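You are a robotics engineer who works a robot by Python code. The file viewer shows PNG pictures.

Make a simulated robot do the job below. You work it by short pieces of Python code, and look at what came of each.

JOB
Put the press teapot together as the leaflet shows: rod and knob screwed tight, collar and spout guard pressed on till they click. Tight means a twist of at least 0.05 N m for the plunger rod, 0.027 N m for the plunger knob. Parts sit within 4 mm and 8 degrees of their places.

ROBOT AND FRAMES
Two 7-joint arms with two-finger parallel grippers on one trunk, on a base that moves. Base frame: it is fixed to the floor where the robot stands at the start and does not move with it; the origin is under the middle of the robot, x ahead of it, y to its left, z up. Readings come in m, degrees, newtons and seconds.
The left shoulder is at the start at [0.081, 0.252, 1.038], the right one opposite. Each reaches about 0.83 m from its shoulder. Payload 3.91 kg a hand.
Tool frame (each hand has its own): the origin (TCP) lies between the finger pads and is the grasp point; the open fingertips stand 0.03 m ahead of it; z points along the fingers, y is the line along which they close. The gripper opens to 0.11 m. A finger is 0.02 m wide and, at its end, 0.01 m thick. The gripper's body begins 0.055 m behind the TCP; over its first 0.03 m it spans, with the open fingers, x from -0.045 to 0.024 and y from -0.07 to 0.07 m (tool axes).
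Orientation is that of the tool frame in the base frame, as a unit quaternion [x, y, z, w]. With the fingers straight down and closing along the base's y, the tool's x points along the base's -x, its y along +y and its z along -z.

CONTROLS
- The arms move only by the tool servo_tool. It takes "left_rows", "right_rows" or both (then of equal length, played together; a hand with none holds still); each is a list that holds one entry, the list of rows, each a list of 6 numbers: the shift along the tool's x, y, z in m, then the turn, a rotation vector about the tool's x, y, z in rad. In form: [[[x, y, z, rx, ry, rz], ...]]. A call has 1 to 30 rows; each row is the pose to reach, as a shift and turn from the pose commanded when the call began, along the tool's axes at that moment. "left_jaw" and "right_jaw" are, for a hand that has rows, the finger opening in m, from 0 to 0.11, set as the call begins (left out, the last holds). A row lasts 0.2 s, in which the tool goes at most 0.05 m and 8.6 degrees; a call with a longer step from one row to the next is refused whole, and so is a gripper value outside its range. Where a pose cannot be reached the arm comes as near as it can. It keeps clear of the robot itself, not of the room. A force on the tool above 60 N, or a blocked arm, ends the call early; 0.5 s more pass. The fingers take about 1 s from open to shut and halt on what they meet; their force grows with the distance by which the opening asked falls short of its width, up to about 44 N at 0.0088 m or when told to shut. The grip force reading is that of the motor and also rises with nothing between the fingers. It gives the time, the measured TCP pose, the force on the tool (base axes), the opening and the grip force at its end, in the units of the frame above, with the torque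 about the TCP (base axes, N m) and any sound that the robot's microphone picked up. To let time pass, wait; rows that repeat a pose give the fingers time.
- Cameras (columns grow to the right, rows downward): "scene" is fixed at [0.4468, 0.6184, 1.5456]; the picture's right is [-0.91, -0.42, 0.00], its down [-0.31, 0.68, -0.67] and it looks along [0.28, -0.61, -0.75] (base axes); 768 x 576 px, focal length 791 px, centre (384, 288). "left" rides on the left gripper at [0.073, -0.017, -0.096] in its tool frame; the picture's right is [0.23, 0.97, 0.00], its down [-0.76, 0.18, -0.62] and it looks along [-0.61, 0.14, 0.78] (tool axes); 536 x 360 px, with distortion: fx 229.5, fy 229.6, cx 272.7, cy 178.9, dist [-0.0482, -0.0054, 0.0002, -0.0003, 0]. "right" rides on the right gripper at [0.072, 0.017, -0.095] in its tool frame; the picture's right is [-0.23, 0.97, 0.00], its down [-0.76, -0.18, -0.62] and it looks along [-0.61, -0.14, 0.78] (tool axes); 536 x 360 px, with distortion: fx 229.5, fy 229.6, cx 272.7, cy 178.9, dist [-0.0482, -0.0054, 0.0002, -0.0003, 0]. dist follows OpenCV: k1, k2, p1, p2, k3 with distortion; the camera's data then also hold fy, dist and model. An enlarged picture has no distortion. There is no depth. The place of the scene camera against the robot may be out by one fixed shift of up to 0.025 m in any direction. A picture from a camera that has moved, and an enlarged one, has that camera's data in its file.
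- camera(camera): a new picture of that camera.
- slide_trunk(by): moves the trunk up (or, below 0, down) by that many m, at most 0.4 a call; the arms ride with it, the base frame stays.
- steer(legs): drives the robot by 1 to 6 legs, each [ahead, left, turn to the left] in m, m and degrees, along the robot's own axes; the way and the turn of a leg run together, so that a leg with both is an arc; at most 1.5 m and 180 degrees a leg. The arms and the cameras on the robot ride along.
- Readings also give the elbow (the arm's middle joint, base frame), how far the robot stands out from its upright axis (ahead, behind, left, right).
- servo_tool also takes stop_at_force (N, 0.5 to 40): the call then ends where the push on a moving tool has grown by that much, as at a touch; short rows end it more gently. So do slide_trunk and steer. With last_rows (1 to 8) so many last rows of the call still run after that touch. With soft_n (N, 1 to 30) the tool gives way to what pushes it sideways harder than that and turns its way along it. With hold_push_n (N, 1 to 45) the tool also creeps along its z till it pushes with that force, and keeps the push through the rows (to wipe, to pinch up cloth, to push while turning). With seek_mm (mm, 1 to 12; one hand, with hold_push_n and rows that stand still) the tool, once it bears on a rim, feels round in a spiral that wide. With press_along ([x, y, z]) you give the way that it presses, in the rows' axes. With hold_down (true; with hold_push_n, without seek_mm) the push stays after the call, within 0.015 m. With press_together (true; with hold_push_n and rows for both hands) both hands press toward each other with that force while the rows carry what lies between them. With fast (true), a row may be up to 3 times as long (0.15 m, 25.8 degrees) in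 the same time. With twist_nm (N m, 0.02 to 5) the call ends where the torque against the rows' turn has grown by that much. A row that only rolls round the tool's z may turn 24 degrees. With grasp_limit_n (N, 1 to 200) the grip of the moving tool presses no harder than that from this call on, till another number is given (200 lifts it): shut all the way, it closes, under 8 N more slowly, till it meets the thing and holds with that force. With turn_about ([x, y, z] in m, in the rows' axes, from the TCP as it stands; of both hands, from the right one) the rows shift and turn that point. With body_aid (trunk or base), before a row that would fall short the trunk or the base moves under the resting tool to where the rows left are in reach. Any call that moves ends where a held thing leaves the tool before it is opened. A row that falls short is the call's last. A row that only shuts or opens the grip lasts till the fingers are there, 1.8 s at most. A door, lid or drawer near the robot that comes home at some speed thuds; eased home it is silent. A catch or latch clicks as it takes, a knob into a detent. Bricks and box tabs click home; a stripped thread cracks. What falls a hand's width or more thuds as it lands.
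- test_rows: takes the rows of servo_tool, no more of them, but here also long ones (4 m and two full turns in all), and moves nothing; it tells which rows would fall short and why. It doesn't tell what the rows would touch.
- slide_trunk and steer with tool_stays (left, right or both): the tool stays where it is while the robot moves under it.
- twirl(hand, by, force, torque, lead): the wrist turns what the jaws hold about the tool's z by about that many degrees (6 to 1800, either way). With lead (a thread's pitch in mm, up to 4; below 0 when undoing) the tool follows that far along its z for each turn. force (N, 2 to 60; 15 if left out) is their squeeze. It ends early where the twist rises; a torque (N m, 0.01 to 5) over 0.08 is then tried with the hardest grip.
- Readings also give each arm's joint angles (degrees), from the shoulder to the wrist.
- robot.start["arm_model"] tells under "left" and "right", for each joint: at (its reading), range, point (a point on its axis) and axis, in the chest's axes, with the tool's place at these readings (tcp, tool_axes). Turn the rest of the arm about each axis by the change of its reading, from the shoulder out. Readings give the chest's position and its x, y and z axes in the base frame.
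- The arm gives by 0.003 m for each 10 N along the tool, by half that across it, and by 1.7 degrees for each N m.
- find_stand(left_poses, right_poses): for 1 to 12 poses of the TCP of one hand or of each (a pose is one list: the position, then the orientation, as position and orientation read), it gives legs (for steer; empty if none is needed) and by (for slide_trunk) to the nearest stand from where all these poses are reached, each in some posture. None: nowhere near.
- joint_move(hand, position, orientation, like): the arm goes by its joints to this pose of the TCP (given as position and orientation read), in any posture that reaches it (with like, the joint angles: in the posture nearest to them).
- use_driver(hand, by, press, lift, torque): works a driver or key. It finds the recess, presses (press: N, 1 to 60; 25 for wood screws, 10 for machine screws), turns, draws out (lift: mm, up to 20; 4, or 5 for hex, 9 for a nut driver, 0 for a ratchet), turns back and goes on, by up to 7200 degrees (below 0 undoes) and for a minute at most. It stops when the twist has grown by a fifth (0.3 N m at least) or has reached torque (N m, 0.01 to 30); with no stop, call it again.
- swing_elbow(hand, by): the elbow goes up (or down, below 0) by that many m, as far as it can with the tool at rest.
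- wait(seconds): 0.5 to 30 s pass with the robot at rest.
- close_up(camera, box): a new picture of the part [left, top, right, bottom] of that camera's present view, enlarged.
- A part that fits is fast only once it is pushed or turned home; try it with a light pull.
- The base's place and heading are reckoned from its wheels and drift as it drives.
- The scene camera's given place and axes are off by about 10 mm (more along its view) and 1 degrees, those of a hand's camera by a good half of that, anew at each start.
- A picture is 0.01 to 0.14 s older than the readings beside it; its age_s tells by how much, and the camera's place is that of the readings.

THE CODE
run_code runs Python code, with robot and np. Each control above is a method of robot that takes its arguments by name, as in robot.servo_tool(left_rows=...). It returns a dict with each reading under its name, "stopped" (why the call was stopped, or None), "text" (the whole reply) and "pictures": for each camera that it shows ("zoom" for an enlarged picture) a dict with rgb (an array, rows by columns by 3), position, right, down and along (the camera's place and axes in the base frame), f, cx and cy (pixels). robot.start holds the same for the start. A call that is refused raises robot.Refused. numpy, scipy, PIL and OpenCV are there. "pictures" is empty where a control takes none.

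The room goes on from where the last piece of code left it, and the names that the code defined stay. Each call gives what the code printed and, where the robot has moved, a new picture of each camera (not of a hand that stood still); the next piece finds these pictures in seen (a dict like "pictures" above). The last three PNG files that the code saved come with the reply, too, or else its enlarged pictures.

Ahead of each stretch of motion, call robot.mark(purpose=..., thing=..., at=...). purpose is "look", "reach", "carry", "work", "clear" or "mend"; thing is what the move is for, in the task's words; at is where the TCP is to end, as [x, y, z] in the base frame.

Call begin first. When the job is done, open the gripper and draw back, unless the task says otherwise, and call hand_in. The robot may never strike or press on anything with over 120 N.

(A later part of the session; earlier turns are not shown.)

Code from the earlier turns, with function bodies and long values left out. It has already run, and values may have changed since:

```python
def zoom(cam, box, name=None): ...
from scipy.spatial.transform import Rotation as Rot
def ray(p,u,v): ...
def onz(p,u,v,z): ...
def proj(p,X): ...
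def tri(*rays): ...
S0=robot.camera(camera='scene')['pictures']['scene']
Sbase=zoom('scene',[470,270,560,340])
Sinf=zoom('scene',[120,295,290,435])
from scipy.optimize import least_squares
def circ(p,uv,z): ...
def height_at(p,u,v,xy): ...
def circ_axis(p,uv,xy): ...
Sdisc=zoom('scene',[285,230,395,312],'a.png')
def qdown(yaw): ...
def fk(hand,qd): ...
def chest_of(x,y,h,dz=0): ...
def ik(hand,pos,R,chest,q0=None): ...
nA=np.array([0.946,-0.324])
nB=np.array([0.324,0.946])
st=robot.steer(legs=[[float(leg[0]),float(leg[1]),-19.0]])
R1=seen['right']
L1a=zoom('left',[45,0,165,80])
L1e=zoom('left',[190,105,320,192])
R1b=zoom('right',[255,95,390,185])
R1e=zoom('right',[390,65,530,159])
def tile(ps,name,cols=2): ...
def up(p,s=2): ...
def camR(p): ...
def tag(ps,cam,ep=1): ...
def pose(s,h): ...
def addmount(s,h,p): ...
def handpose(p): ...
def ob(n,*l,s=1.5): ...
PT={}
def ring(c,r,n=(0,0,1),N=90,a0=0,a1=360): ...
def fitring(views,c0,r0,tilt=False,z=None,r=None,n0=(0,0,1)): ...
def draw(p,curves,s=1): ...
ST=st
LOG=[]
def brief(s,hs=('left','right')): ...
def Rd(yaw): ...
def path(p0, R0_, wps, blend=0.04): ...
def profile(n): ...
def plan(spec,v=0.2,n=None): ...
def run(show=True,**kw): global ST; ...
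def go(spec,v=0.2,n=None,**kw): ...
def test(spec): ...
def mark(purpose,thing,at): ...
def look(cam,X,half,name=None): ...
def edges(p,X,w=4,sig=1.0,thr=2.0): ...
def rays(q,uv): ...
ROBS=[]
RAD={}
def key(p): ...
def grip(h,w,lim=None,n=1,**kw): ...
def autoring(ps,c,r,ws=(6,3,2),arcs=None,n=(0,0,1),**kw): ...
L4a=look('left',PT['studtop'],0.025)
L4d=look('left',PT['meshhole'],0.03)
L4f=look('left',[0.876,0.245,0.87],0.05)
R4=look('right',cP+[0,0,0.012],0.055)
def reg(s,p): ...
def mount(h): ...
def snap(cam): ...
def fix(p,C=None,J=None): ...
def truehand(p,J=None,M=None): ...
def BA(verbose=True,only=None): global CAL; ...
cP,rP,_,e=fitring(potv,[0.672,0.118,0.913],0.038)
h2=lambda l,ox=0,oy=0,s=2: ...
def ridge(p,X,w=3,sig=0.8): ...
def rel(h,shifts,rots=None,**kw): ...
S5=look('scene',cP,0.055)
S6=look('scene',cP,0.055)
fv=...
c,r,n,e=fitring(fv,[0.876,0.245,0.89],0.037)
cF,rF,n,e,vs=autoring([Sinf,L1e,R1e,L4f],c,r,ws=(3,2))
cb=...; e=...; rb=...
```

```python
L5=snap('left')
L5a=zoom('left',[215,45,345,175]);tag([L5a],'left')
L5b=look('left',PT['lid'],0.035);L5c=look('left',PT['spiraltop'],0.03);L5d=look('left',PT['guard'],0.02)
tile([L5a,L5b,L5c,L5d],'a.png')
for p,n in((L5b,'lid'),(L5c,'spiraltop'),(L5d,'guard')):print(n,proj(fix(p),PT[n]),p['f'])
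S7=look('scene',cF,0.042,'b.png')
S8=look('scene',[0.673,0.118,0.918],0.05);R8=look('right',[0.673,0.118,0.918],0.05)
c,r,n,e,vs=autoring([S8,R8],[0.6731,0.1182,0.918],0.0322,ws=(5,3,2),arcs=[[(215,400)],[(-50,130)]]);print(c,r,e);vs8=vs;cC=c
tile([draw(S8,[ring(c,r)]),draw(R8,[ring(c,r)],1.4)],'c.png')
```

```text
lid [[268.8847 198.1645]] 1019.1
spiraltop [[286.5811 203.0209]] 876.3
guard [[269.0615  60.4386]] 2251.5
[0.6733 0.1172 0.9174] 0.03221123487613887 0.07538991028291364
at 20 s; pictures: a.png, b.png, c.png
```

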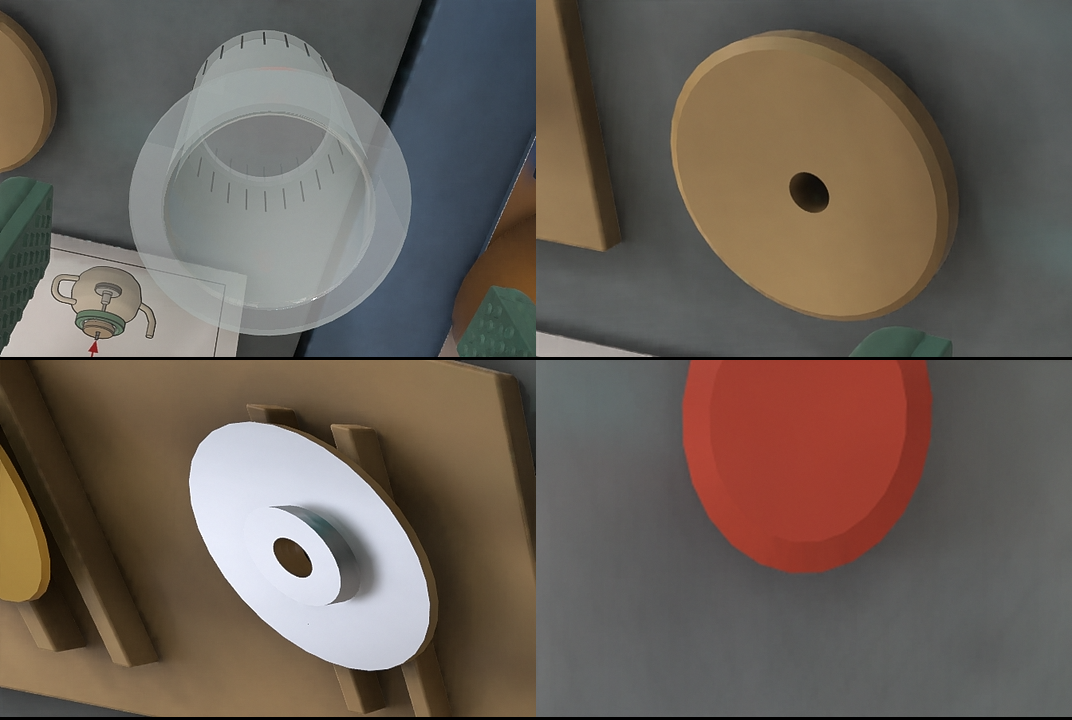

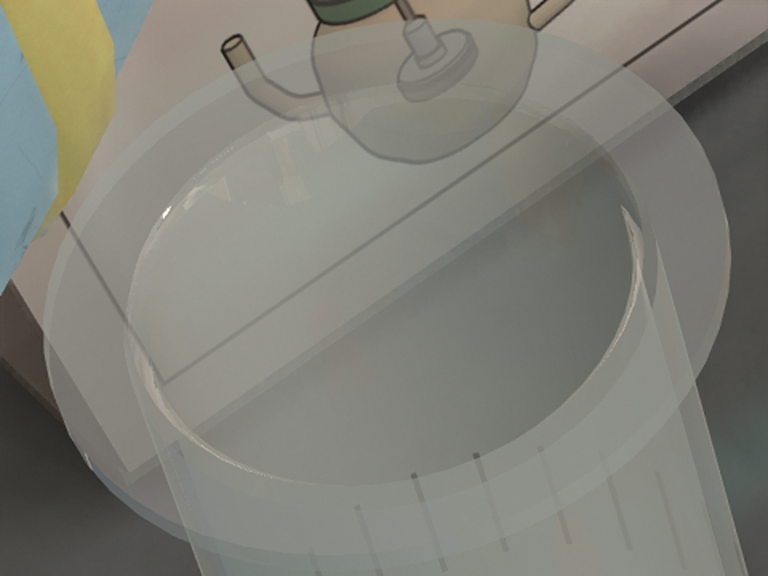

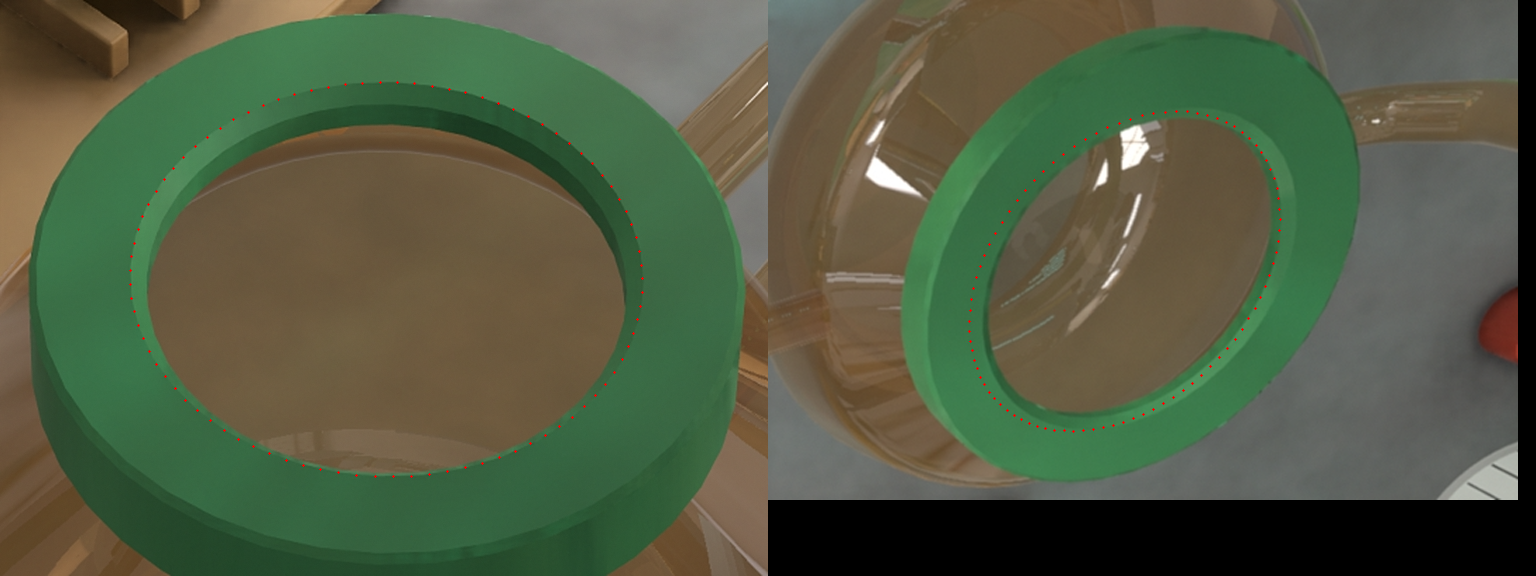

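```python
ob('lid',(L5b,273,192.5));ob('spiraltop',(L5c,292.5,197.5))
c,r,n,e=fitring([vs8[0],(R8,h2([(1297,205),(1195,108),(983,320),(1085,429)],768,0,1.4))],cC,0.0322);print(c,r,e,key(R8),key(R4),key(R1))
c,r,n,e,vs8=autoring([S8,R8],c,r,ws=(3,2),arcs=[[(215,400)],[(-50,130)]]);print(c,r,e)
PT['colseat']=c;RAD['colseat']=r
for p,E in vs8: ROBS.append(('colseat',p,E,1.5))
def fitcyl(views,c0,r0,t0,tfix=False):
    rs=[rays(fix(p),uv) for p,uv in views]; O=np.concatenate([np.tile(a,(len(b),1)) for a,b in rs]);D=np.concatenate([b for a,b in rs])
    def f(x):
        zs=x[2]-np.linspace(0,t0 if tfix else x[4],9)
        return np.r_[(np.min([np.linalg.norm((O+((z-O[:,2])/D[:,2])[:,None]*D)[:,:2]-x[:2],axis=1) for z in zs],0)-x[3])*1000,(x[4]-t0)*10]
    s=least_squares(f,np.r_[c0,r0,t0],loss='soft_l1',f_scale=0.2,x_scale=0.001); return s.x,np.median(np.abs(s.fun))
BA(only=['colseat','neck','lid','spiraltop','studtop','collar','guard'])
c,r,n,e=fitring([(L5a,[(129,203),(270,67),(411,203),(270,335)]),(S7,[(44,345),(730,255),(440,18),(150,535),(650,450),(150,115)])],cF,rF);print(c,r,e)
c,r,n,e,vs=autoring([L5a,S7,L4f,L1e,R1e],c,r,ws=(8,7));print(c,r,e)
print(fitcyl(vs,c,r,0.0025),fitcyl(vs[:2],c,r,0.0025),fitcyl(vs[:3],c,r,0.0025))
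print(truehand(L5)[0])
```

```text
[0.6724 0.1193 0.9202] 0.03204189022437185 0.04226879396886443 ('right', np.float64(0.5345), np.float64(0.0043), np.float64(1.2383)) ('right', np.float64(0.5344), np.float64(0.0042), np.float64(1.2383)) ('right', np.float64(0.5335), np.float64(0.0044), np.float64(1.2391))
[0.673  0.1192 0.9206] 0.031843351618502436 0.181647929950169
scene [-0.0084 -0.0227 -0.0077 -0.0167 -0.0014 -0.0086] [0.0019 0.0019 0.0017 0.0022 0.0024 0.0019]
left [-0.0067  0.0028  0.0007  0.0046  0.0047 -0.0123] [0.0004 0.0007 0.0012 0.0026 0.0024 0.0017]
right [-0.0054 -0.0072 -0.0113  0.011   0.0031  0.0042] [0.0005 0.0008 0.0013 0.0028 0.0026 0.0017]
odo [ 0.0043  0.0003 -0.0012] [0.0013 0.0025 0.0035]
fing [0.0094 0.0551 0.0301] [0.0001 0.0004 0.001 ]
collar [0.7186 0.2986 0.8126] [0.0008 0.0005 0.0018] 0.0321
colseat [0.672  0.1195 0.9206] [0.0007 0.0008 0.0017] 0.032
guard [0.8026 0.2564 0.8176] [0.0008 0.0005 0.0016] 
lid [0.8514 0.1425 0.8174] [0.0009 0.0006 0.0016] 
neck [0.6726 0.1185 0.8982] [0.0007 0.0005 0.0016] 0.0388
spiraltop [0.8032 0.0598 0.8226] [0.0009 0.0007 0.0016] 
studtop [ 0.5749 -0.0306  0.8283] [0.0008 0.0008 0.0017] 
jit rms [0.0004 0.0003 0.0004 0.0011 0.0008 0.0003]
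[0.8732 0.2466 0.893 ] 0.037811269890934106 0.37124665603345886
[0.8724 0.2469 0.8947] 0.03728475773410373 0.31418342314363384
(array([0.8724, 0.2469, 0.8946, 0.0373, 0.    ]), np.float64(0.309158652647544)) (array([0.8725, 0.2467, 0.8945, 0.0373, 0.0002]), np.float64(0.11846870420328948)) (array([ 0.8725,  0.2468,  0.8943,  0.0373, -0.    ]), np.float64(0.19644775816243104))
[0.8741 0.2469 0.951 ]
at 20 s; pictures: none, as the robot has not moved
```

```python
print([ (s['right_position'],s['chest position'],s['robot x, y, heading']) for s in (st,LOG[0],LOG[3],ST)])
ROBS[:]=[o for o in ROBS if o[0]!='colseat'];BA(only=['neck','lid','spiraltop','studtop','collar','guard'])
mv=[(L5a,[(129,203),(270,67),(411,203),(270,335)]),(S7,[(44,345),(730,255),(440,18),(400,553),(150,115),(150,531)])]
x,e=fitcyl(mv,c,r,0.003,True);print(x,e)
cs=[ring(x[:3],x[3],N=30),ring(x[:3]-[0,0,0.003],x[3],N=30),ring([x[0],x[1],0.797],0.0288,N=30)]
tile([draw(L5a,cs,2)[:,200:900],draw(S7,cs)],'a.png')
tile([draw(Sinf,cs,2)[100:1050,150:950]],'b.png',1)
```

```text
[([0.5969, -0.0357, 1.1434], [0.3157, 0.2099, 1.0491], [0.2585, 0.2303, -19.3]), ([0.5974, -0.0352, 1.1434], [0.3162, 0.2104, 1.0492], [0.2588, 0.2305, -19.3]), ([0.597, -0.035, 1.143], [0.318, 0.2099, 1.0472], [0.2588, 0.2304, -19.3]), ([0.597, -0.0348, 1.143], [0.3177, 0.21, 1.0473], [0.2588, 0.2305, -19.3])]
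scene [-0.0083 -0.0226 -0.0077 -0.0167 -0.0015 -0.0084] [0.0019 0.0019 0.0017 0.0022 0.0024 0.0019]
left [-0.0067  0.0027  0.0007  0.0045  0.0047 -0.0122] [0.0004 0.0007 0.0012 0.0026 0.0025 0.0017]
right [-0.0054 -0.0073 -0.0113  0.0108  0.0031  0.0045] [0.0005 0.0008 0.0013 0.0029 0.0026 0.0018]
odo [ 0.0042  0.0003 -0.0011] [0.0014 0.0025 0.0035]
fing [0.0094 0.0551 0.0301] [0.0001 0.0004 0.001 ]
collar [0.7187 0.2986 0.8125] [0.0008 0.0005 0.0018] 0.0321
guard [0.8026 0.2564 0.8176] [0.0008 0.0005 0.0016] 
lid [0.8514 0.1425 0.8173] [0.0009 0.0006 0.0016] 
neck [0.6726 0.1185 0.8982] [0.0007 0.0005 0.0016] 0.0388
spiraltop [0.8032 0.0598 0.8226] [0.0009 0.0007 0.0016] 
studtop [ 0.5749 -0.0306  0.8282] [0.0008 0.0008 0.0017] 
jit rms [0.0003 0.0004 0.0004 0.0012 0.0008 0.0004]
[0.8726 0.2467 0.8967 0.0369 0.003 ] 0.16367662212504047
at 20 s; pictures: a.png, b.png
```

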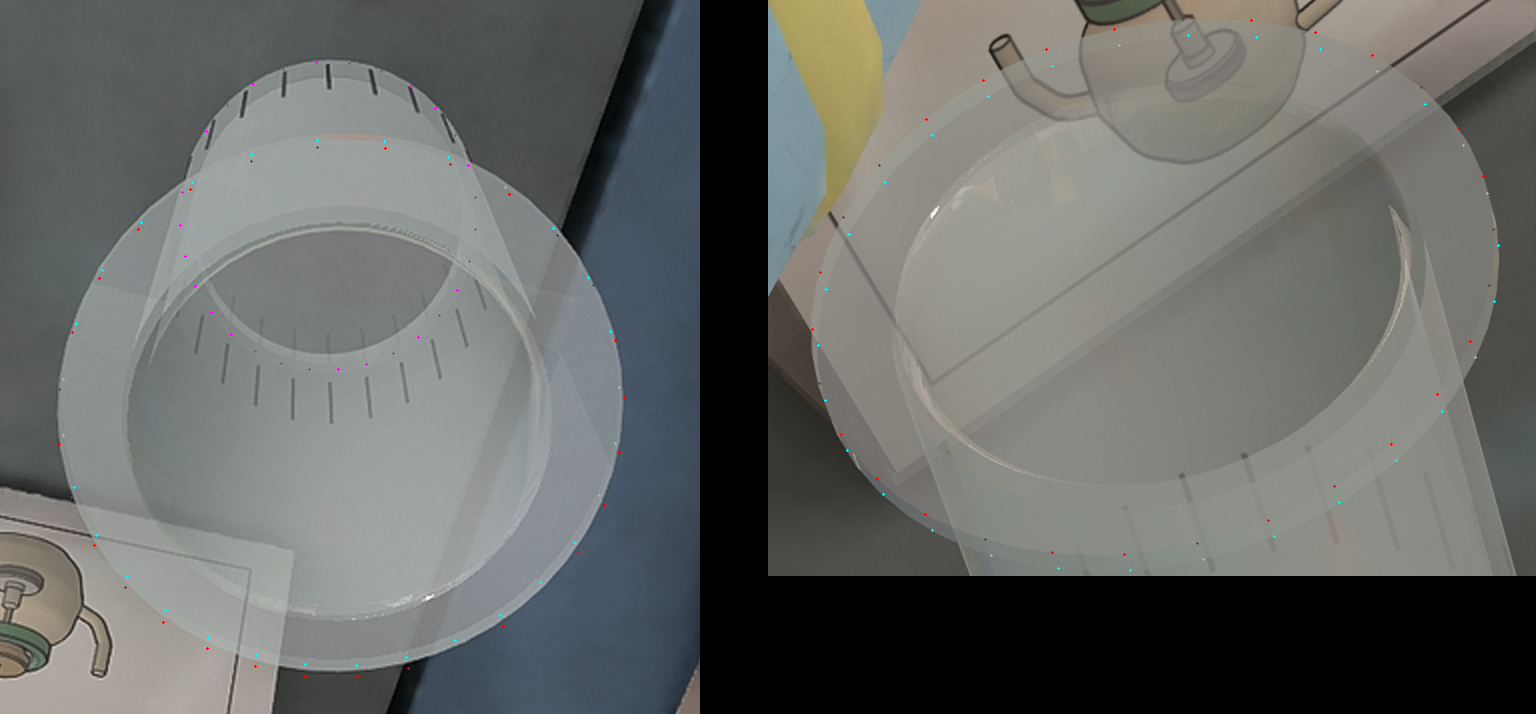

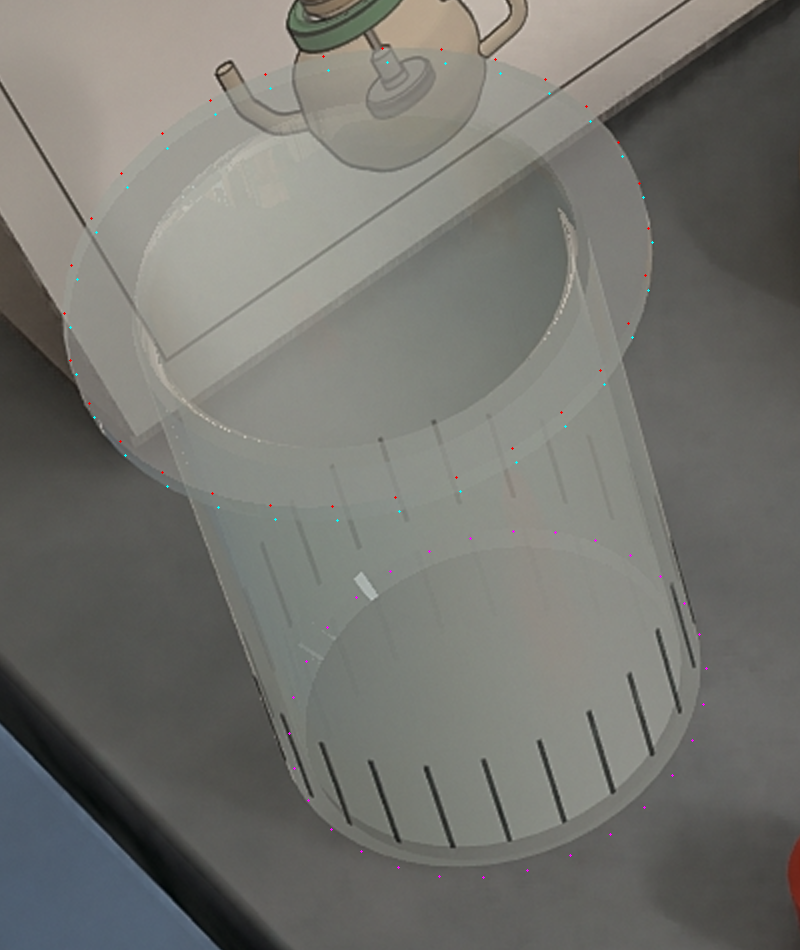

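```python
def best(h):
    p=snap(h); return truehand(p)[0]
def gob(spec,**kw):
    # aim with the best estimate of the present place rather than the single reading
    sp={}
    for h,w in spec.items():
        d=pose(ST,h)[0]-best(h); sp[h]=[(np.array(a[0])+d,)+tuple(a[1:]) for a in w]
    return go(sp,**kw)
tgt=[0.8726,0.2467,0.9205]
mark('reach','infuser',tgt)
s=gob({'left':[(tgt,Rd(-19))]},v=0.07,left_jaw=0.092)
s=grip('left',0.0,lim=15)
L6=snap('left');L6a=zoom('left',[195,50,365,200],'a.png');tag([L6a],'left');S9=look('scene',[0.8726,0.2467,0.86],0.06,'b.png')
```

```text
t 20.8 stopped: None
  left [0.8713 0.2464 0.9211] yaw -19.1 z [ 0.  0. -1.] F [-0.1, 0.6, 0.2] T [0.01, 0.0, 0.0] w 0.0933 g 0.1 q [132.5, 37.9, -90.3, 87.8, -83.1, 95.4, -129.7]
  > left joints allow a turn about the tool's z of: [40.0, -300.0]
t 22.5 stopped: None
  left [0.8714 0.2464 0.9209] yaw -19.1 z [ 0.  0. -1.] F [0.0, -0.2, 0.3] T [0.0, -0.01, -0.03] w 0.0737 g 12.5 q [132.5, 37.9, -90.3, 87.8, -83.2, 95.4, -129.7]
  > left joints allow a turn about the tool's z of: [40.0, -300.0]
at 23 s; pictures: scene, left, a.png, b.png
```

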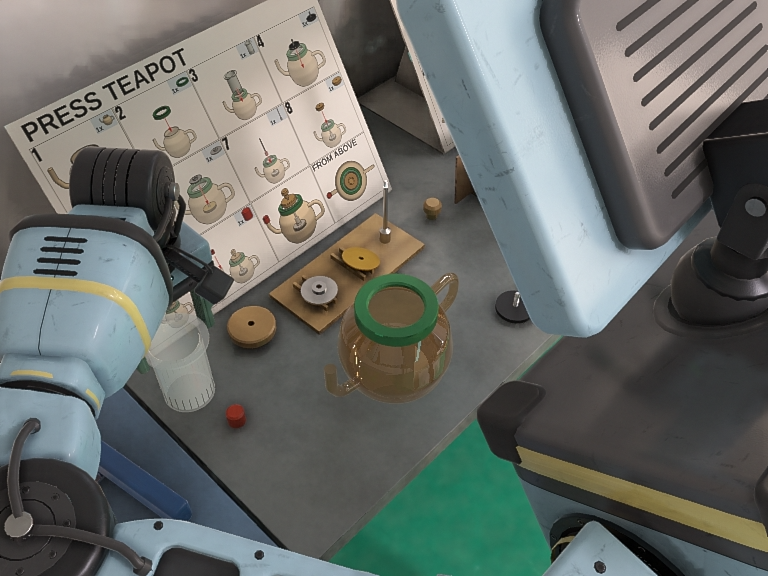

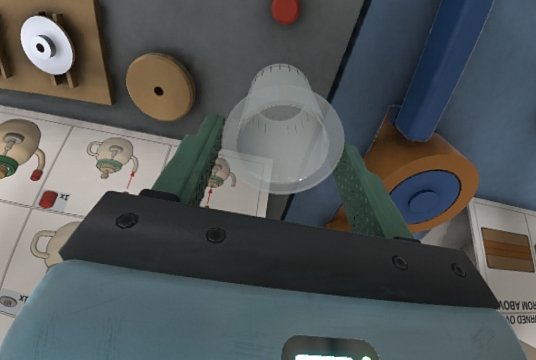

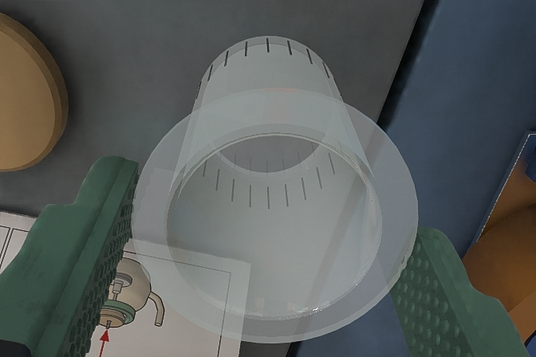

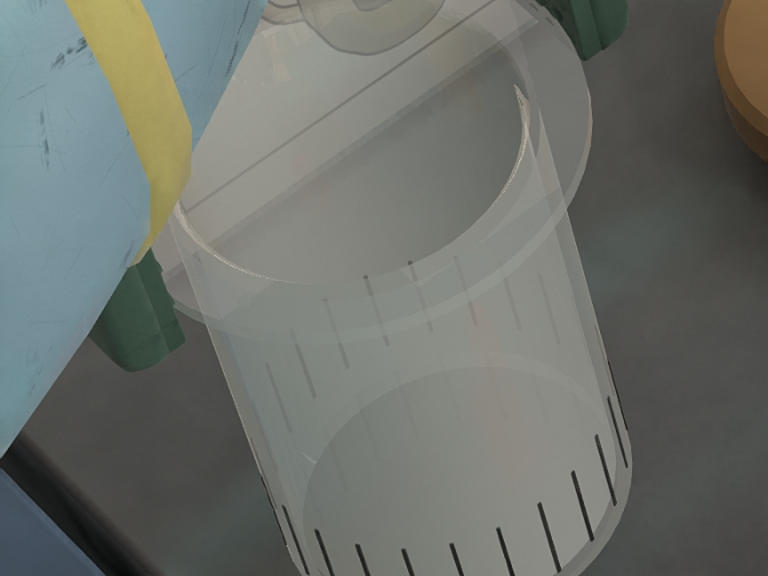

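```python
print(truehand(L6)[0])
x,e=fitcyl([(L6a,[(132,218),(275,88),(418,222),(275,344)])],[0.8726,0.2467,0.8955],0.037,0.003,True);print(x,e)
tgt=[0.6722,0.118,1.050]
w={'left':[([0.866,0.2425,1.07],Rd(-19),0.07),([tgt[0],tgt[1],1.07],Rd(-40),0.02),(tgt,Rd(-40))]}
test(w)
mark('carry','infuser',[tgt[0],tgt[1],0.949])
s=gob(w,v=0.18)
```

```text
[0.8723 0.2465 0.9208]
[0.8614 0.247  0.9153 0.0312 0.003 ] 8.975459264704e-12
every row is in reach
t 26.0 stopped: None
  left [0.6717 0.1187 1.0498] yaw -39.9 z [ 0.002 -0.001 -1.   ] F [-0.1, 0.1, -0.6] T [-0.01, 0.01, 0.0] w 0.0737 g 12.2 q [147.9, 18.0, -82.8, 99.5, -64.7, 100.0, -115.5]
  > left joints allow a turn about the tool's z of: [60.0, -300.0]
at 26 s; pictures: scene, left
```

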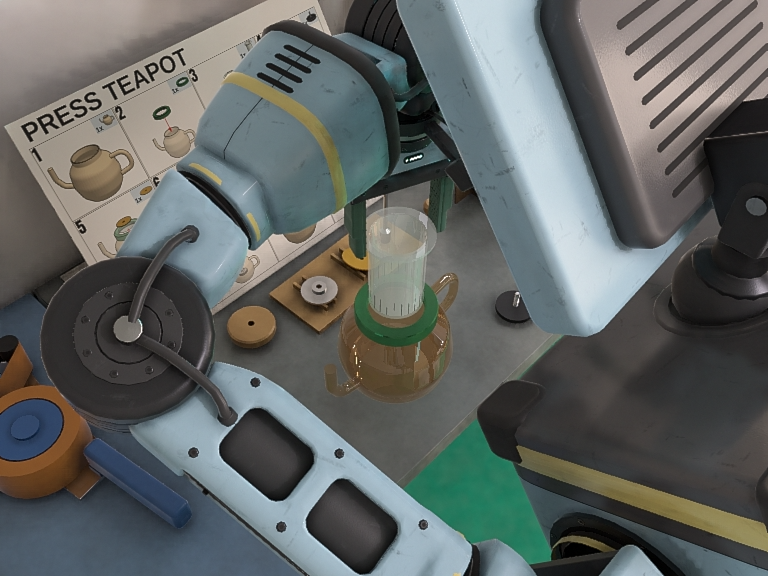

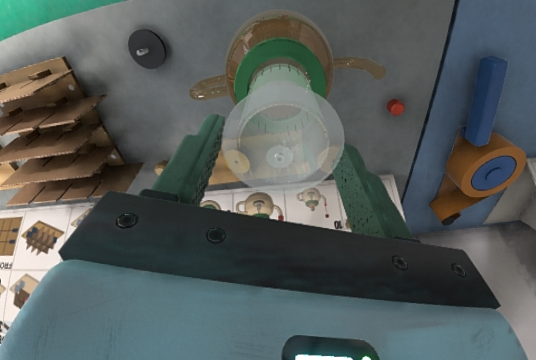

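```python
X=[0.672,0.118,0.922]
L7=snap('left');L7a=look('left',X,0.045);S10=look('scene',X,0.047);R10=look('right',X,0.047)
tile([up(L7a,2)[:,150:950],S10['rgb']],'a.png');tile([up(R10,2)],'b.png',1)
```

```text
at 26 s; pictures: a.png, b.png
```

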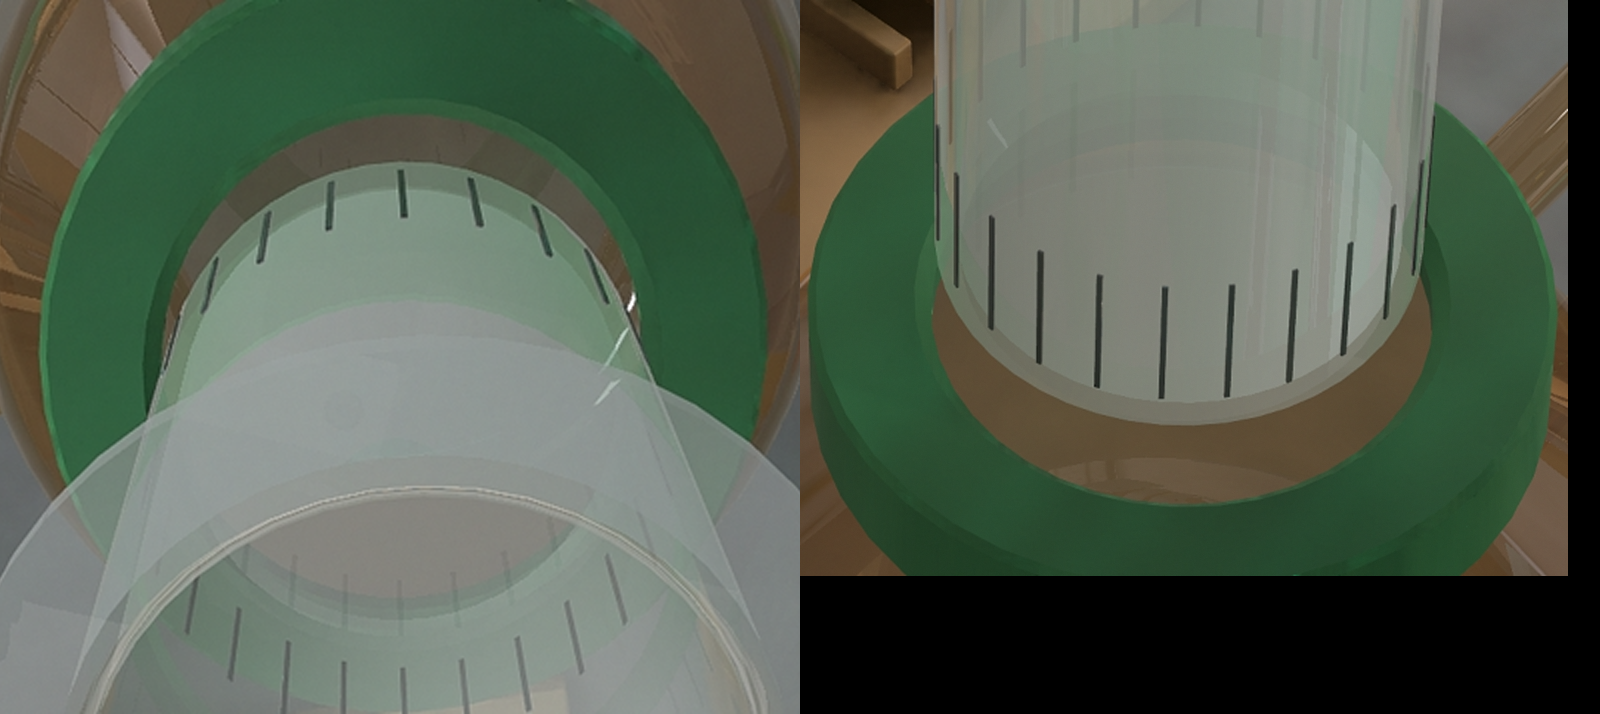

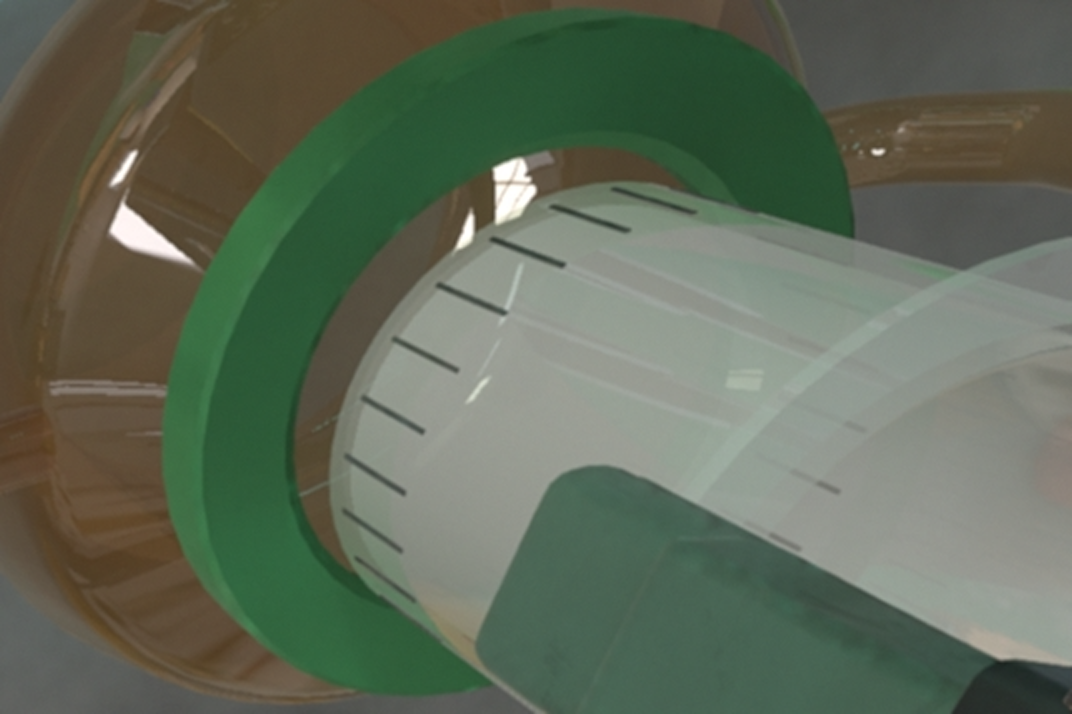

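```python
bv=[(L7a,h2([(405,161),(300,187),(220,255),(510,187),(590,252)],-150)),(S10,[(380,425),(250,390),(160,315),(500,398),(600,315)]),(R10,h2([(331,480),(370,340),(450,255),(600,182)]))]
cv_=[(L7a,h2([(405,98),(143,360),(665,340)],-150)),(S10,[(115,320),(651,320),(383,507)])]
print(fitring(bv,[0.672,0.118,0.928],0.029));print(fitring(bv[:2],[0.672,0.118,0.928],0.029));print(fitring(cv_,[0.672,0.118,0.919],0.032))
```

```text
(array([0.673 , 0.1185, 0.9309]), np.float64(0.028971371732935246), array([0., 0., 1.]), 0.2658473741736795)
(array([0.6726, 0.1192, 0.931 ]), np.float64(0.028519791036669923), array([0., 0., 1.]), 0.16053423217259055)
(array([0.6717, 0.12  , 0.9213]), np.float64(0.032079742737187146), array([0., 0., 1.]), 0.04392076324393271)
at 26 s; pictures: none, as the robot has not moved
```

```python
mark('carry','infuser',[0.6715,0.119,0.950])
s=rel('left',[[-0.0008,0.0006,-z] for z in np.r_[np.arange(0.005,0.0951,0.005),0.098,0.100,0.102,0.104,0.106]],stop_at_force=3)
S11=look('scene',[0.672,0.118,0.922],0.055,'a.png')
```

```text
t 30.8 stopped: stopped in row 22 (left hand): the force on the tool changed by as much as was asked; the commanded pose now lies on the row's line, as far along as the tool got
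  left [0.6709 0.1171 0.9519] yaw -40.0 z [ 0.004  0.001 -1.   ] F [-0.6, 0.9, -0.1] T [-0.03, 0.03, 0.01] w 0.0737 g 11.7 q [140.3, 19.6, -89.7, 108.0, -73.5, 90.8, -112.2]
  > left joints allow a turn about the tool's z of: [60.0, -300.0]
  > stopped in row 22 (left hand): the force on the tool changed by as much as was asked; the commanded pose now lies on the row's line, as far along as the tool got
at 31 s; pictures: scene, left, a.png
```

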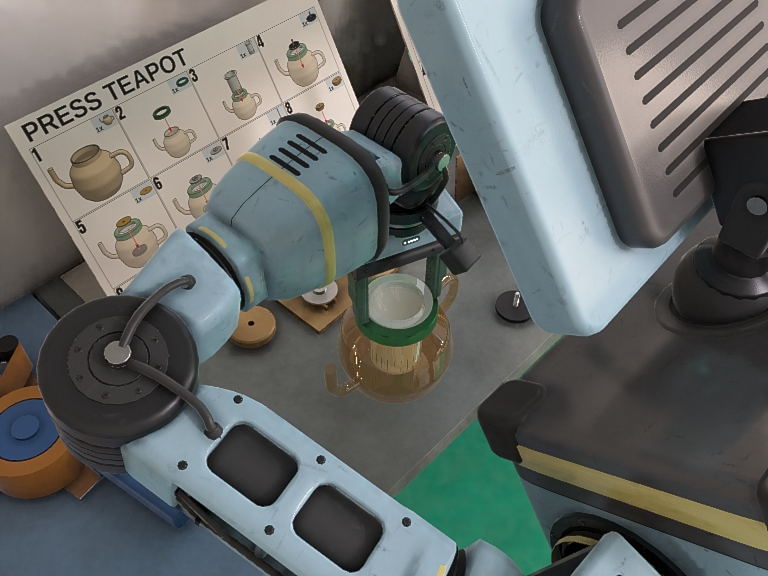

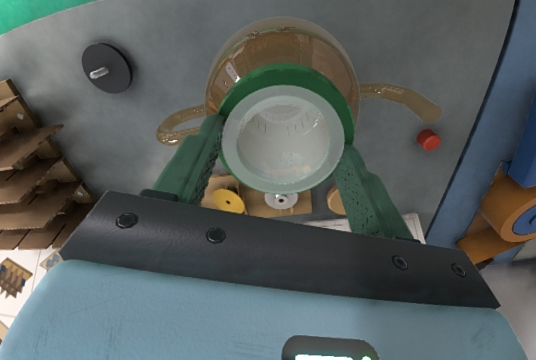

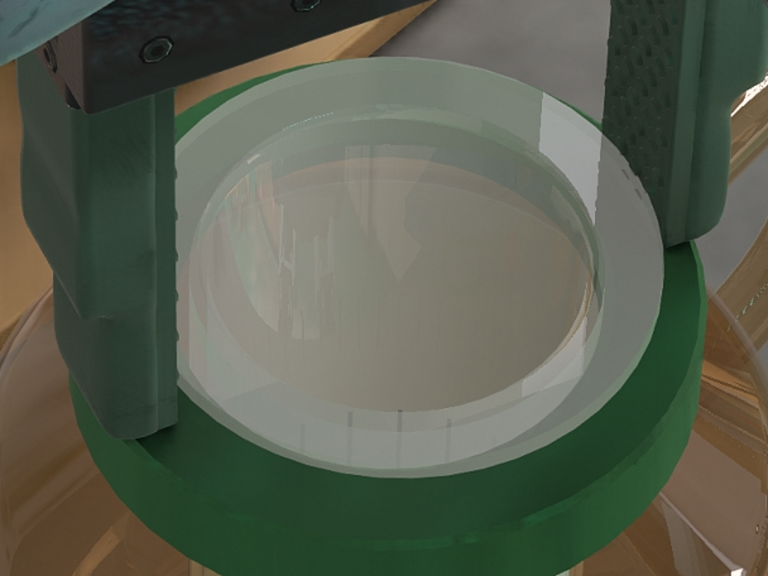

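```python
mv=[(Sdisc,[(400,180),(430,135),(495,122),(590,143),(663,220),(630,266),(565,278),(460,248)]),(L4d,[(92,95),(130,170),(250,265),(375,301),(456,225),(130,22)]),(R1b,[(249,178),(296,138),(344,180),(297,219)])]
cM,rM,nM,e=fitring(mv,PT['meshhole'],0.023,tilt=True,n0=(0,-0.2,1));print(cM,rM,nM,e)
cM,rM,nM,e,vs=autoring([Sdisc,L4d,R1b],cM,rM,ws=(3,2),n=nM,tilt=True);print(cM,rM,nM,e,np.degrees(np.arccos(nM[2])),np.degrees(np.arctan2(nM[1],nM[0])))
sv=[(Sdisc,[(111,420),(160,345),(245,322),(330,352),(368,415),(320,492),(235,516),(150,490)]),(L5c,[(190,125),(250,62),(350,112),(430,250),(372,310),(260,245)])]
cS,rS,nS,e=fitring(sv,PT['spiraltop']-[0,0,0.006],0.023,tilt=True);print(cS,rS,nS,e)
cS,rS,nS,e,vs=autoring([Sdisc,L5c],cS,rS,ws=(3,2),n=nS,tilt=True);print(cS,rS,nS,e)
print('rail ends',tri(ray(fix(Sdisc),557,321),ray(fix(R1b),328,132))[0],tri(ray(fix(Sdisc),325,167),ray(fix(R1b),337,225))[0])
for uv in [(557,321),(325,167),(616,279),(384,122),(296,535),(62,367),(358,484),(125,320)]: print(onz(fix(Sdisc),*uv,0.8135))
for p,c,n in((Sdisc,cM,nM),(L4d,cM,nM),(Sdisc,PT['spiraltop'],(0,0,1)),(L5c,PT['spiraltop'],(0,0,1)),(L5b,PT['lid'],(0,0,1))):
    print('hole',autoring([p],c,0.0035,ws=(4,3,2),n=n,z=c[2])[:2])
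```

```text
[ 0.7803 -0.0124  0.8145] 0.025020723653308645 [-0.0994 -0.3097  0.9456] 0.13947641405641886
[ 0.7805 -0.0127  0.8143] 0.02500239570343148 [-0.0909 -0.2997  0.9497] 0.07571880738855251 18.249650724836886 -106.87349476355995
[0.8032 0.0596 0.8162] 0.022886527287066548 [-0.0112 -0.0125  0.9999] 0.14348392658622422
[0.8032 0.0598 0.8166] 0.022905485807051956 [-0.0018 -0.0027  1.    ] 0.052013866786562724
rail ends [0.7632 0.0129 0.8148] [ 0.8199 -0.0045  0.8131]
[0.7631 0.0123 0.8135]
[ 0.8192 -0.0039  0.8135]
[ 0.7578 -0.0017  0.8135]
[ 0.8146 -0.019   0.8135]
[0.7825 0.0774 0.8135]
[0.8392 0.0606 0.8135]
[0.778  0.0623 0.8135]
[0.8344 0.0457 0.8135]
hole (array([ 0.7804, -0.0127,  0.8143]), np.float64(0.0035809765529272166))
hole (array([ 0.7806, -0.0128,  0.8143]), np.float64(0.003626491849396834))
hole (array([0.8031, 0.0598, 0.8226]), np.float64(0.003617322404692435))
hole (array([0.8032, 0.0599, 0.8226]), np.float64(0.0035866435808430005))
hole (array([0.8513, 0.1426, 0.8173]), np.float64(0.0040935522573913325))
at 31 s; pictures: none, as the robot has not moved
```

```python
def boxpts(lo,hi,n=8):
    out=[]
    for ax in range(3):
        o=[i for i in range(3) if i!=ax]
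        for a in (lo[o[0]],hi[o[0]]):
            for b in (lo[o[1]],hi[o[1]]):
                P=np.zeros((n,3));P[:,ax]=np.linspace(lo[ax],hi[ax],n);P[:,o[0]]=a;P[:,o[1]]=b;out.append(P)
    return np.concatenate(out)
t,R=pose(ST,'left');B=t+boxpts([-0.045,-0.07,-0.085],[0.024,0.07,-0.055],15)@R.T
a=look('right',t+[0,0,0.07],0.09);b=look('scene',t+[0,0,0.07],0.11)
tile([draw(a,[B],2)],'a.png',1);tile([draw(b,[B],1.4)],'b.png',1)
t,R=pose(st,'left');B=t+boxpts([-0.045,-0.07,-0.085],[0.024,0.07,-0.055],15)@R.T
print(proj(fix(R1),B).min(0))
```

```text
[-2.336e+15 -4.435e+12]
at 31 s; pictures: a.png, b.png
```

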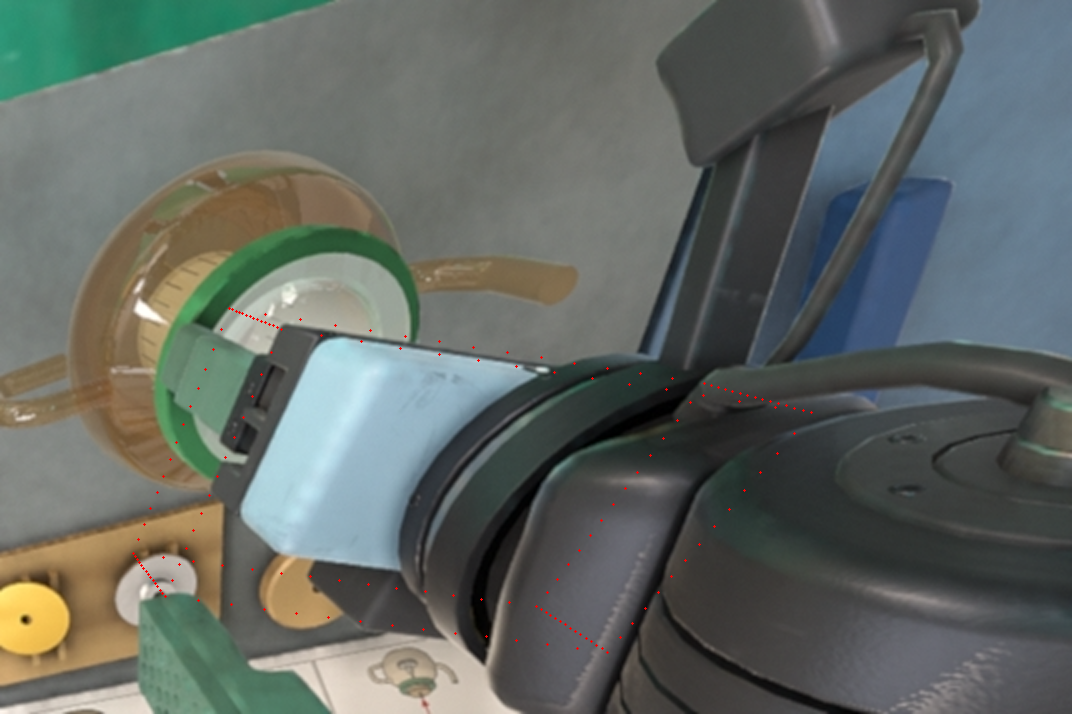

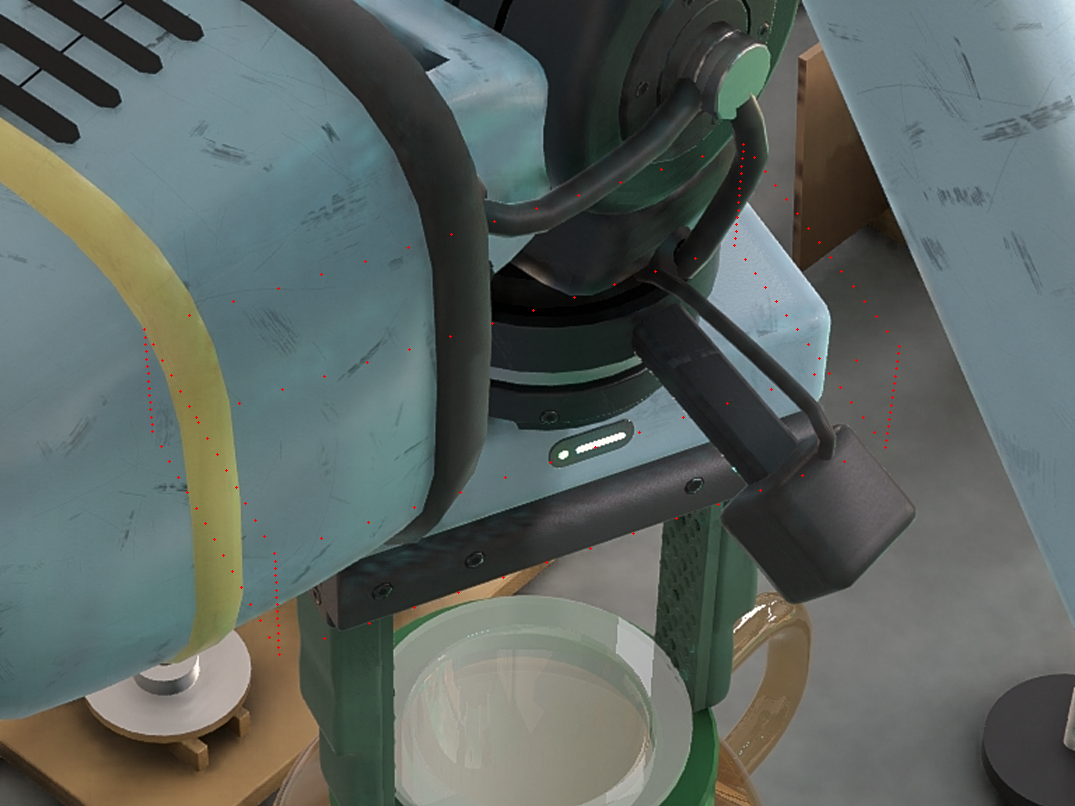

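```python
cB,rB,_,e,vs=autoring([Sbase,L4a,L1a],PT['basetop'],0.0247,ws=(6,3,2));print(cB,rB,e,PT['basetop'],PT['studtop'])
print(autoring([Sbase],cB,rB,z=cB[2])[:2],autoring([L4a],cB,rB,z=cB[2])[:2])
print('bottom',fitring([(Sbase,[(222,310),(260,388),(330,430),(400,441),(480,422),(540,360)])],cB,rB,z=0.7985))
def ab(X): return np.array([X[:2]@nA,X[:2]@nB,X[2]])
for n,uv,top in (('c1',(457,203),(456,156)),('c2',(530,247),(531,208)),('c3',(570,252),(575,207)),('c4',(584,260),(584,257))):
    X=onz(fix(S0),*uv,0.799);print(n,ab(X),height_at(fix(S0),*top,X))
print('base',ab(cB),'pot',ab(PT['neck']))
def Rp(head,pitch):
    # fingers point along 'head', 'pitch' degrees below the horizontal
    return Rot.from_euler('z',head,degrees=True).as_matrix()@Rot.from_euler('y',-(90-pitch),degrees=True).as_matrix()@Rd(0)
RH=Rp(-62,40);print(RH)
holdTCP=np.array([cB[0],cB[1],0.8105])-RH@[0.0095,0,0.03]
park=holdTCP-0.15*RH[:,2];print(holdTCP,park,ab(park))
ch=(np.array(ST['chest position']),np.array(ST['chest axes']).T)
for p_ in (park,holdTCP): print(ik('left',p_,RH,ch,ST['left_joint angles']))
t=pose(ST,'left')[0]
w={'left':[(t+[0,0,0.05],Rd(-40),0.03),(park+[0,0,0.06],RH,0.05),(park,RH)]}
test(w)
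test({'left':w['left']+[(holdTCP,RH)]})
```

```text
[ 0.5749 -0.0312  0.8044] 0.024479418830455336 0.10054547823375865 [ 0.5745 -0.0298  0.8057] [ 0.5749 -0.0306  0.8282]
(array([ 0.5749, -0.0311,  0.8044]), np.float64(0.02445668776594276)) (array([ 0.5747, -0.0312,  0.8044]), np.float64(0.024497456805941936))
bottom (array([ 0.5748, -0.031 ,  0.7985]), np.float64(0.024492961269510807), array([0., 0., 1.]), 0.11390566467506767)
c1 [0.731  0.0613 0.799 ] (np.float64(0.883398447022753), np.float64(0.0076006141974168115))
c2 [0.6046 0.0584 0.799 ] (np.float64(0.8686257778178685), np.float64(0.00876915734582311))
c3 [0.5607 0.0285 0.799 ] (np.float64(0.8787209144182238), np.float64(0.008250505136732204))
c4 [0.5389 0.0276 0.799 ] (np.float64(0.8044086548026316), np.float64(0.0010650450400713305))
base [0.554  0.1567 0.8044] pot [0.5979 0.33   0.8982]
[[-0.3018  0.8829  0.3596]
 [ 0.5675  0.4695 -0.6764]
 [-0.766   0.     -0.6428]]
[ 0.567  -0.0163  0.8371] [0.513  0.0851 0.9335] [0.4577 0.2467 0.9335]
(array([ 115.4438,    1.0975,  -79.3245,  144.    , -134.927 ,  107.4239,
        -92.9439]), np.float64(19.744736610550344), array([0.7196, 0.3118, 0.9947]))
(array([ 120.0173,    2.2186, -102.6837,  125.0177, -151.1801,   77.9338,
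        -89.2173]), np.float64(0.004520566443633628), array([0.7236, 0.3175, 1.0091]))
left hand would fall short: row 9, 10, 11, 12, 13, 14, 15 (row 9: the arm would meet the robot's body; short by 0.011 m and 4.0 degrees; the last pose is in reach with the trunk moved by 0.15 m; with body_aid the robot looks for a place from which the rows are in reach)
left hand would fall short: row 9, 10, 11, 12, 13, 14, 15, 16, 17, 18, 19 (row 9: the arm would meet the robot's body; short by 0.008 m and 3.0 degrees; another posture of the arm reaches the last pose; with body_aid the robot looks for a place from which the rows are in reach)
at 31 s; pictures: scene
```

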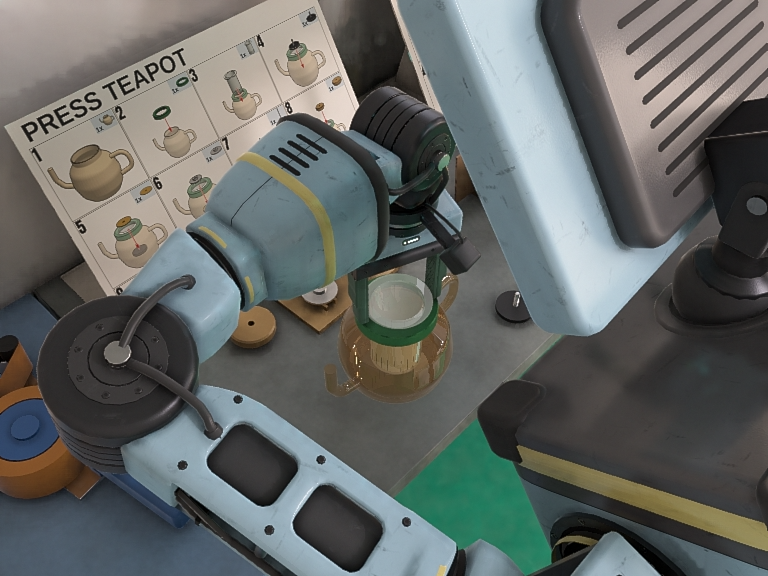

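```python
def XY(a,b,z): return np.r_[a*nA+b*nB,z]
wait_l=XY(0.59,0.40,1.02)
for head,pitch in [(-62,40),(-62,45),(-70,40),(-70,45),(-55,45),(-62,50)]:
    RH=Rp(head,pitch); hT=np.array([cB[0],cB[1],0.8105])-RH@[0.0095,0,0.03]
    print(head,pitch,ik('left',hT,RH,ch,ST['left_joint angles']))
    test({'left':[(wait_l,Rd(-35),0.0),(hT+[0,0,0.05]-0.02*RH[:,2],RH,0.02),(hT,RH)]})
```

```text
-62 40 (array([ 120.0173,    2.2186, -102.6837,  125.0177, -151.1801,   77.9338,
        -89.2173]), np.float64(0.004520566443633628), array([0.7236, 0.3175, 1.0091]))
every row is in reach
-62 45 (array([ 122.0551,    1.5281, -101.0853,  122.8299, -143.076 ,   76.4487,
        -91.5937]), np.float64(0.0040266257840923785), array([0.7228, 0.3133, 1.0217]))
every row is in reach
-70 40 (array([ 117.2851,    6.8342, -100.5759,  125.6634, -151.198 ,   70.6507,
        -99.4644]), np.float64(0.004584274838111321), array([0.7312, 0.3431, 0.9943]))
every row is in reach
-70 45 (array([ 120.0637,    5.486 ,  -99.6156,  123.4118, -142.7449,   70.0291,
       -101.4676]), np.float64(0.00402554748047179), array([0.7303, 0.335 , 1.0109]))
every row is in reach
-55 45 (array([ 123.9383,   -2.1575, -102.2105,  121.6232, -141.8758,   81.5728,
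        -83.5336]), np.float64(0.003966650109421964), array([0.7142, 0.2938, 1.0321]))
every row is in reach
-62 50 (array([ 124.1655,    0.6908,  -99.928 ,  120.1807, -135.054 ,   74.9386,
        -94.2522]), np.float64(0.003527249716401439), array([0.7212, 0.3086, 1.0346]))
every row is in reach
at 31 s; pictures: scene
```

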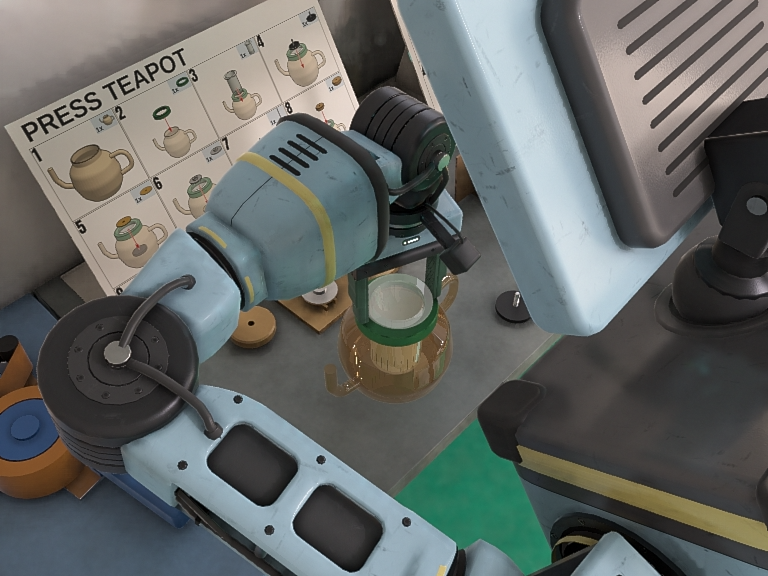

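```python
def meshframe(theta,lean):
    h=np.radians(-16.87+theta); y=np.array([np.cos(h),np.sin(h),0.]); y[2]=-(y@nM)/nM[2]; y/=np.linalg.norm(y)
    x=np.array([-np.sin(h),np.cos(h),0.]); R=np.array([x,y,np.cross(x,y)]).T
    return R@Rot.from_euler('y',-lean,degrees=True).as_matrix()
RM=meshframe(28,4);print(RM)
cMid=cM-0.00075*nM
gM=cMid-RM@[-0.002,0,0.0275];print(gM,'rod top in tool',RM.T@(PT['rodtop']-gM))
mark('clear','infuser',wait_l)
s=grip('left',0.086,show=False)
t=pose(ST,'left')[0]
w={'left':[(t+[0,0,0.06],Rd(-40),0.03),(wait_l,Rd(-40))],'right':[(gM+[-0.01,0.005,0.17],RM,0.07),(gM+[0,0,0.045],RM)]}
test(w)
mark('reach','mesh disc',gM)
s=gob(w,right_jaw=0.060,v=0.2)
```

```text
[[-0.1821  0.9696  0.1632]
 [ 0.9809  0.1908 -0.039 ]
 [-0.0689  0.153  -0.9858]]
[ 0.7757 -0.0094  0.8406] rod top in tool [-0.0585 -0.0056 -0.0648]
every row is in reach
t 35.0 stopped: None
  left [0.6872 0.187  1.0195] yaw -40.0 z [-0.004 -0.005 -1.   ] F [0.0, -1.0, 0.2] T [0.0, 0.01, -0.02] w 0.0868 g 0.0 q [145.3, 31.1, -83.8, 111.4, -66.0, 98.5, -117.5]
  right [ 0.7759 -0.0107  0.8843] yaw -79.2 z [ 0.161 -0.038 -0.986] F [0.1, -0.6, 0.0] T [0.02, 0.03, -0.02] w 0.0602 g 0.1 q [132.6, 19.9, -96.2, 89.6, -90.1, 82.6, -50.1]
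  > left joints allow a turn about the tool's z of: [60.0, -300.0]
  > right joints allow a turn about the tool's z of: [220.0, -120.0]
at 35 s; pictures: scene, right, left
```

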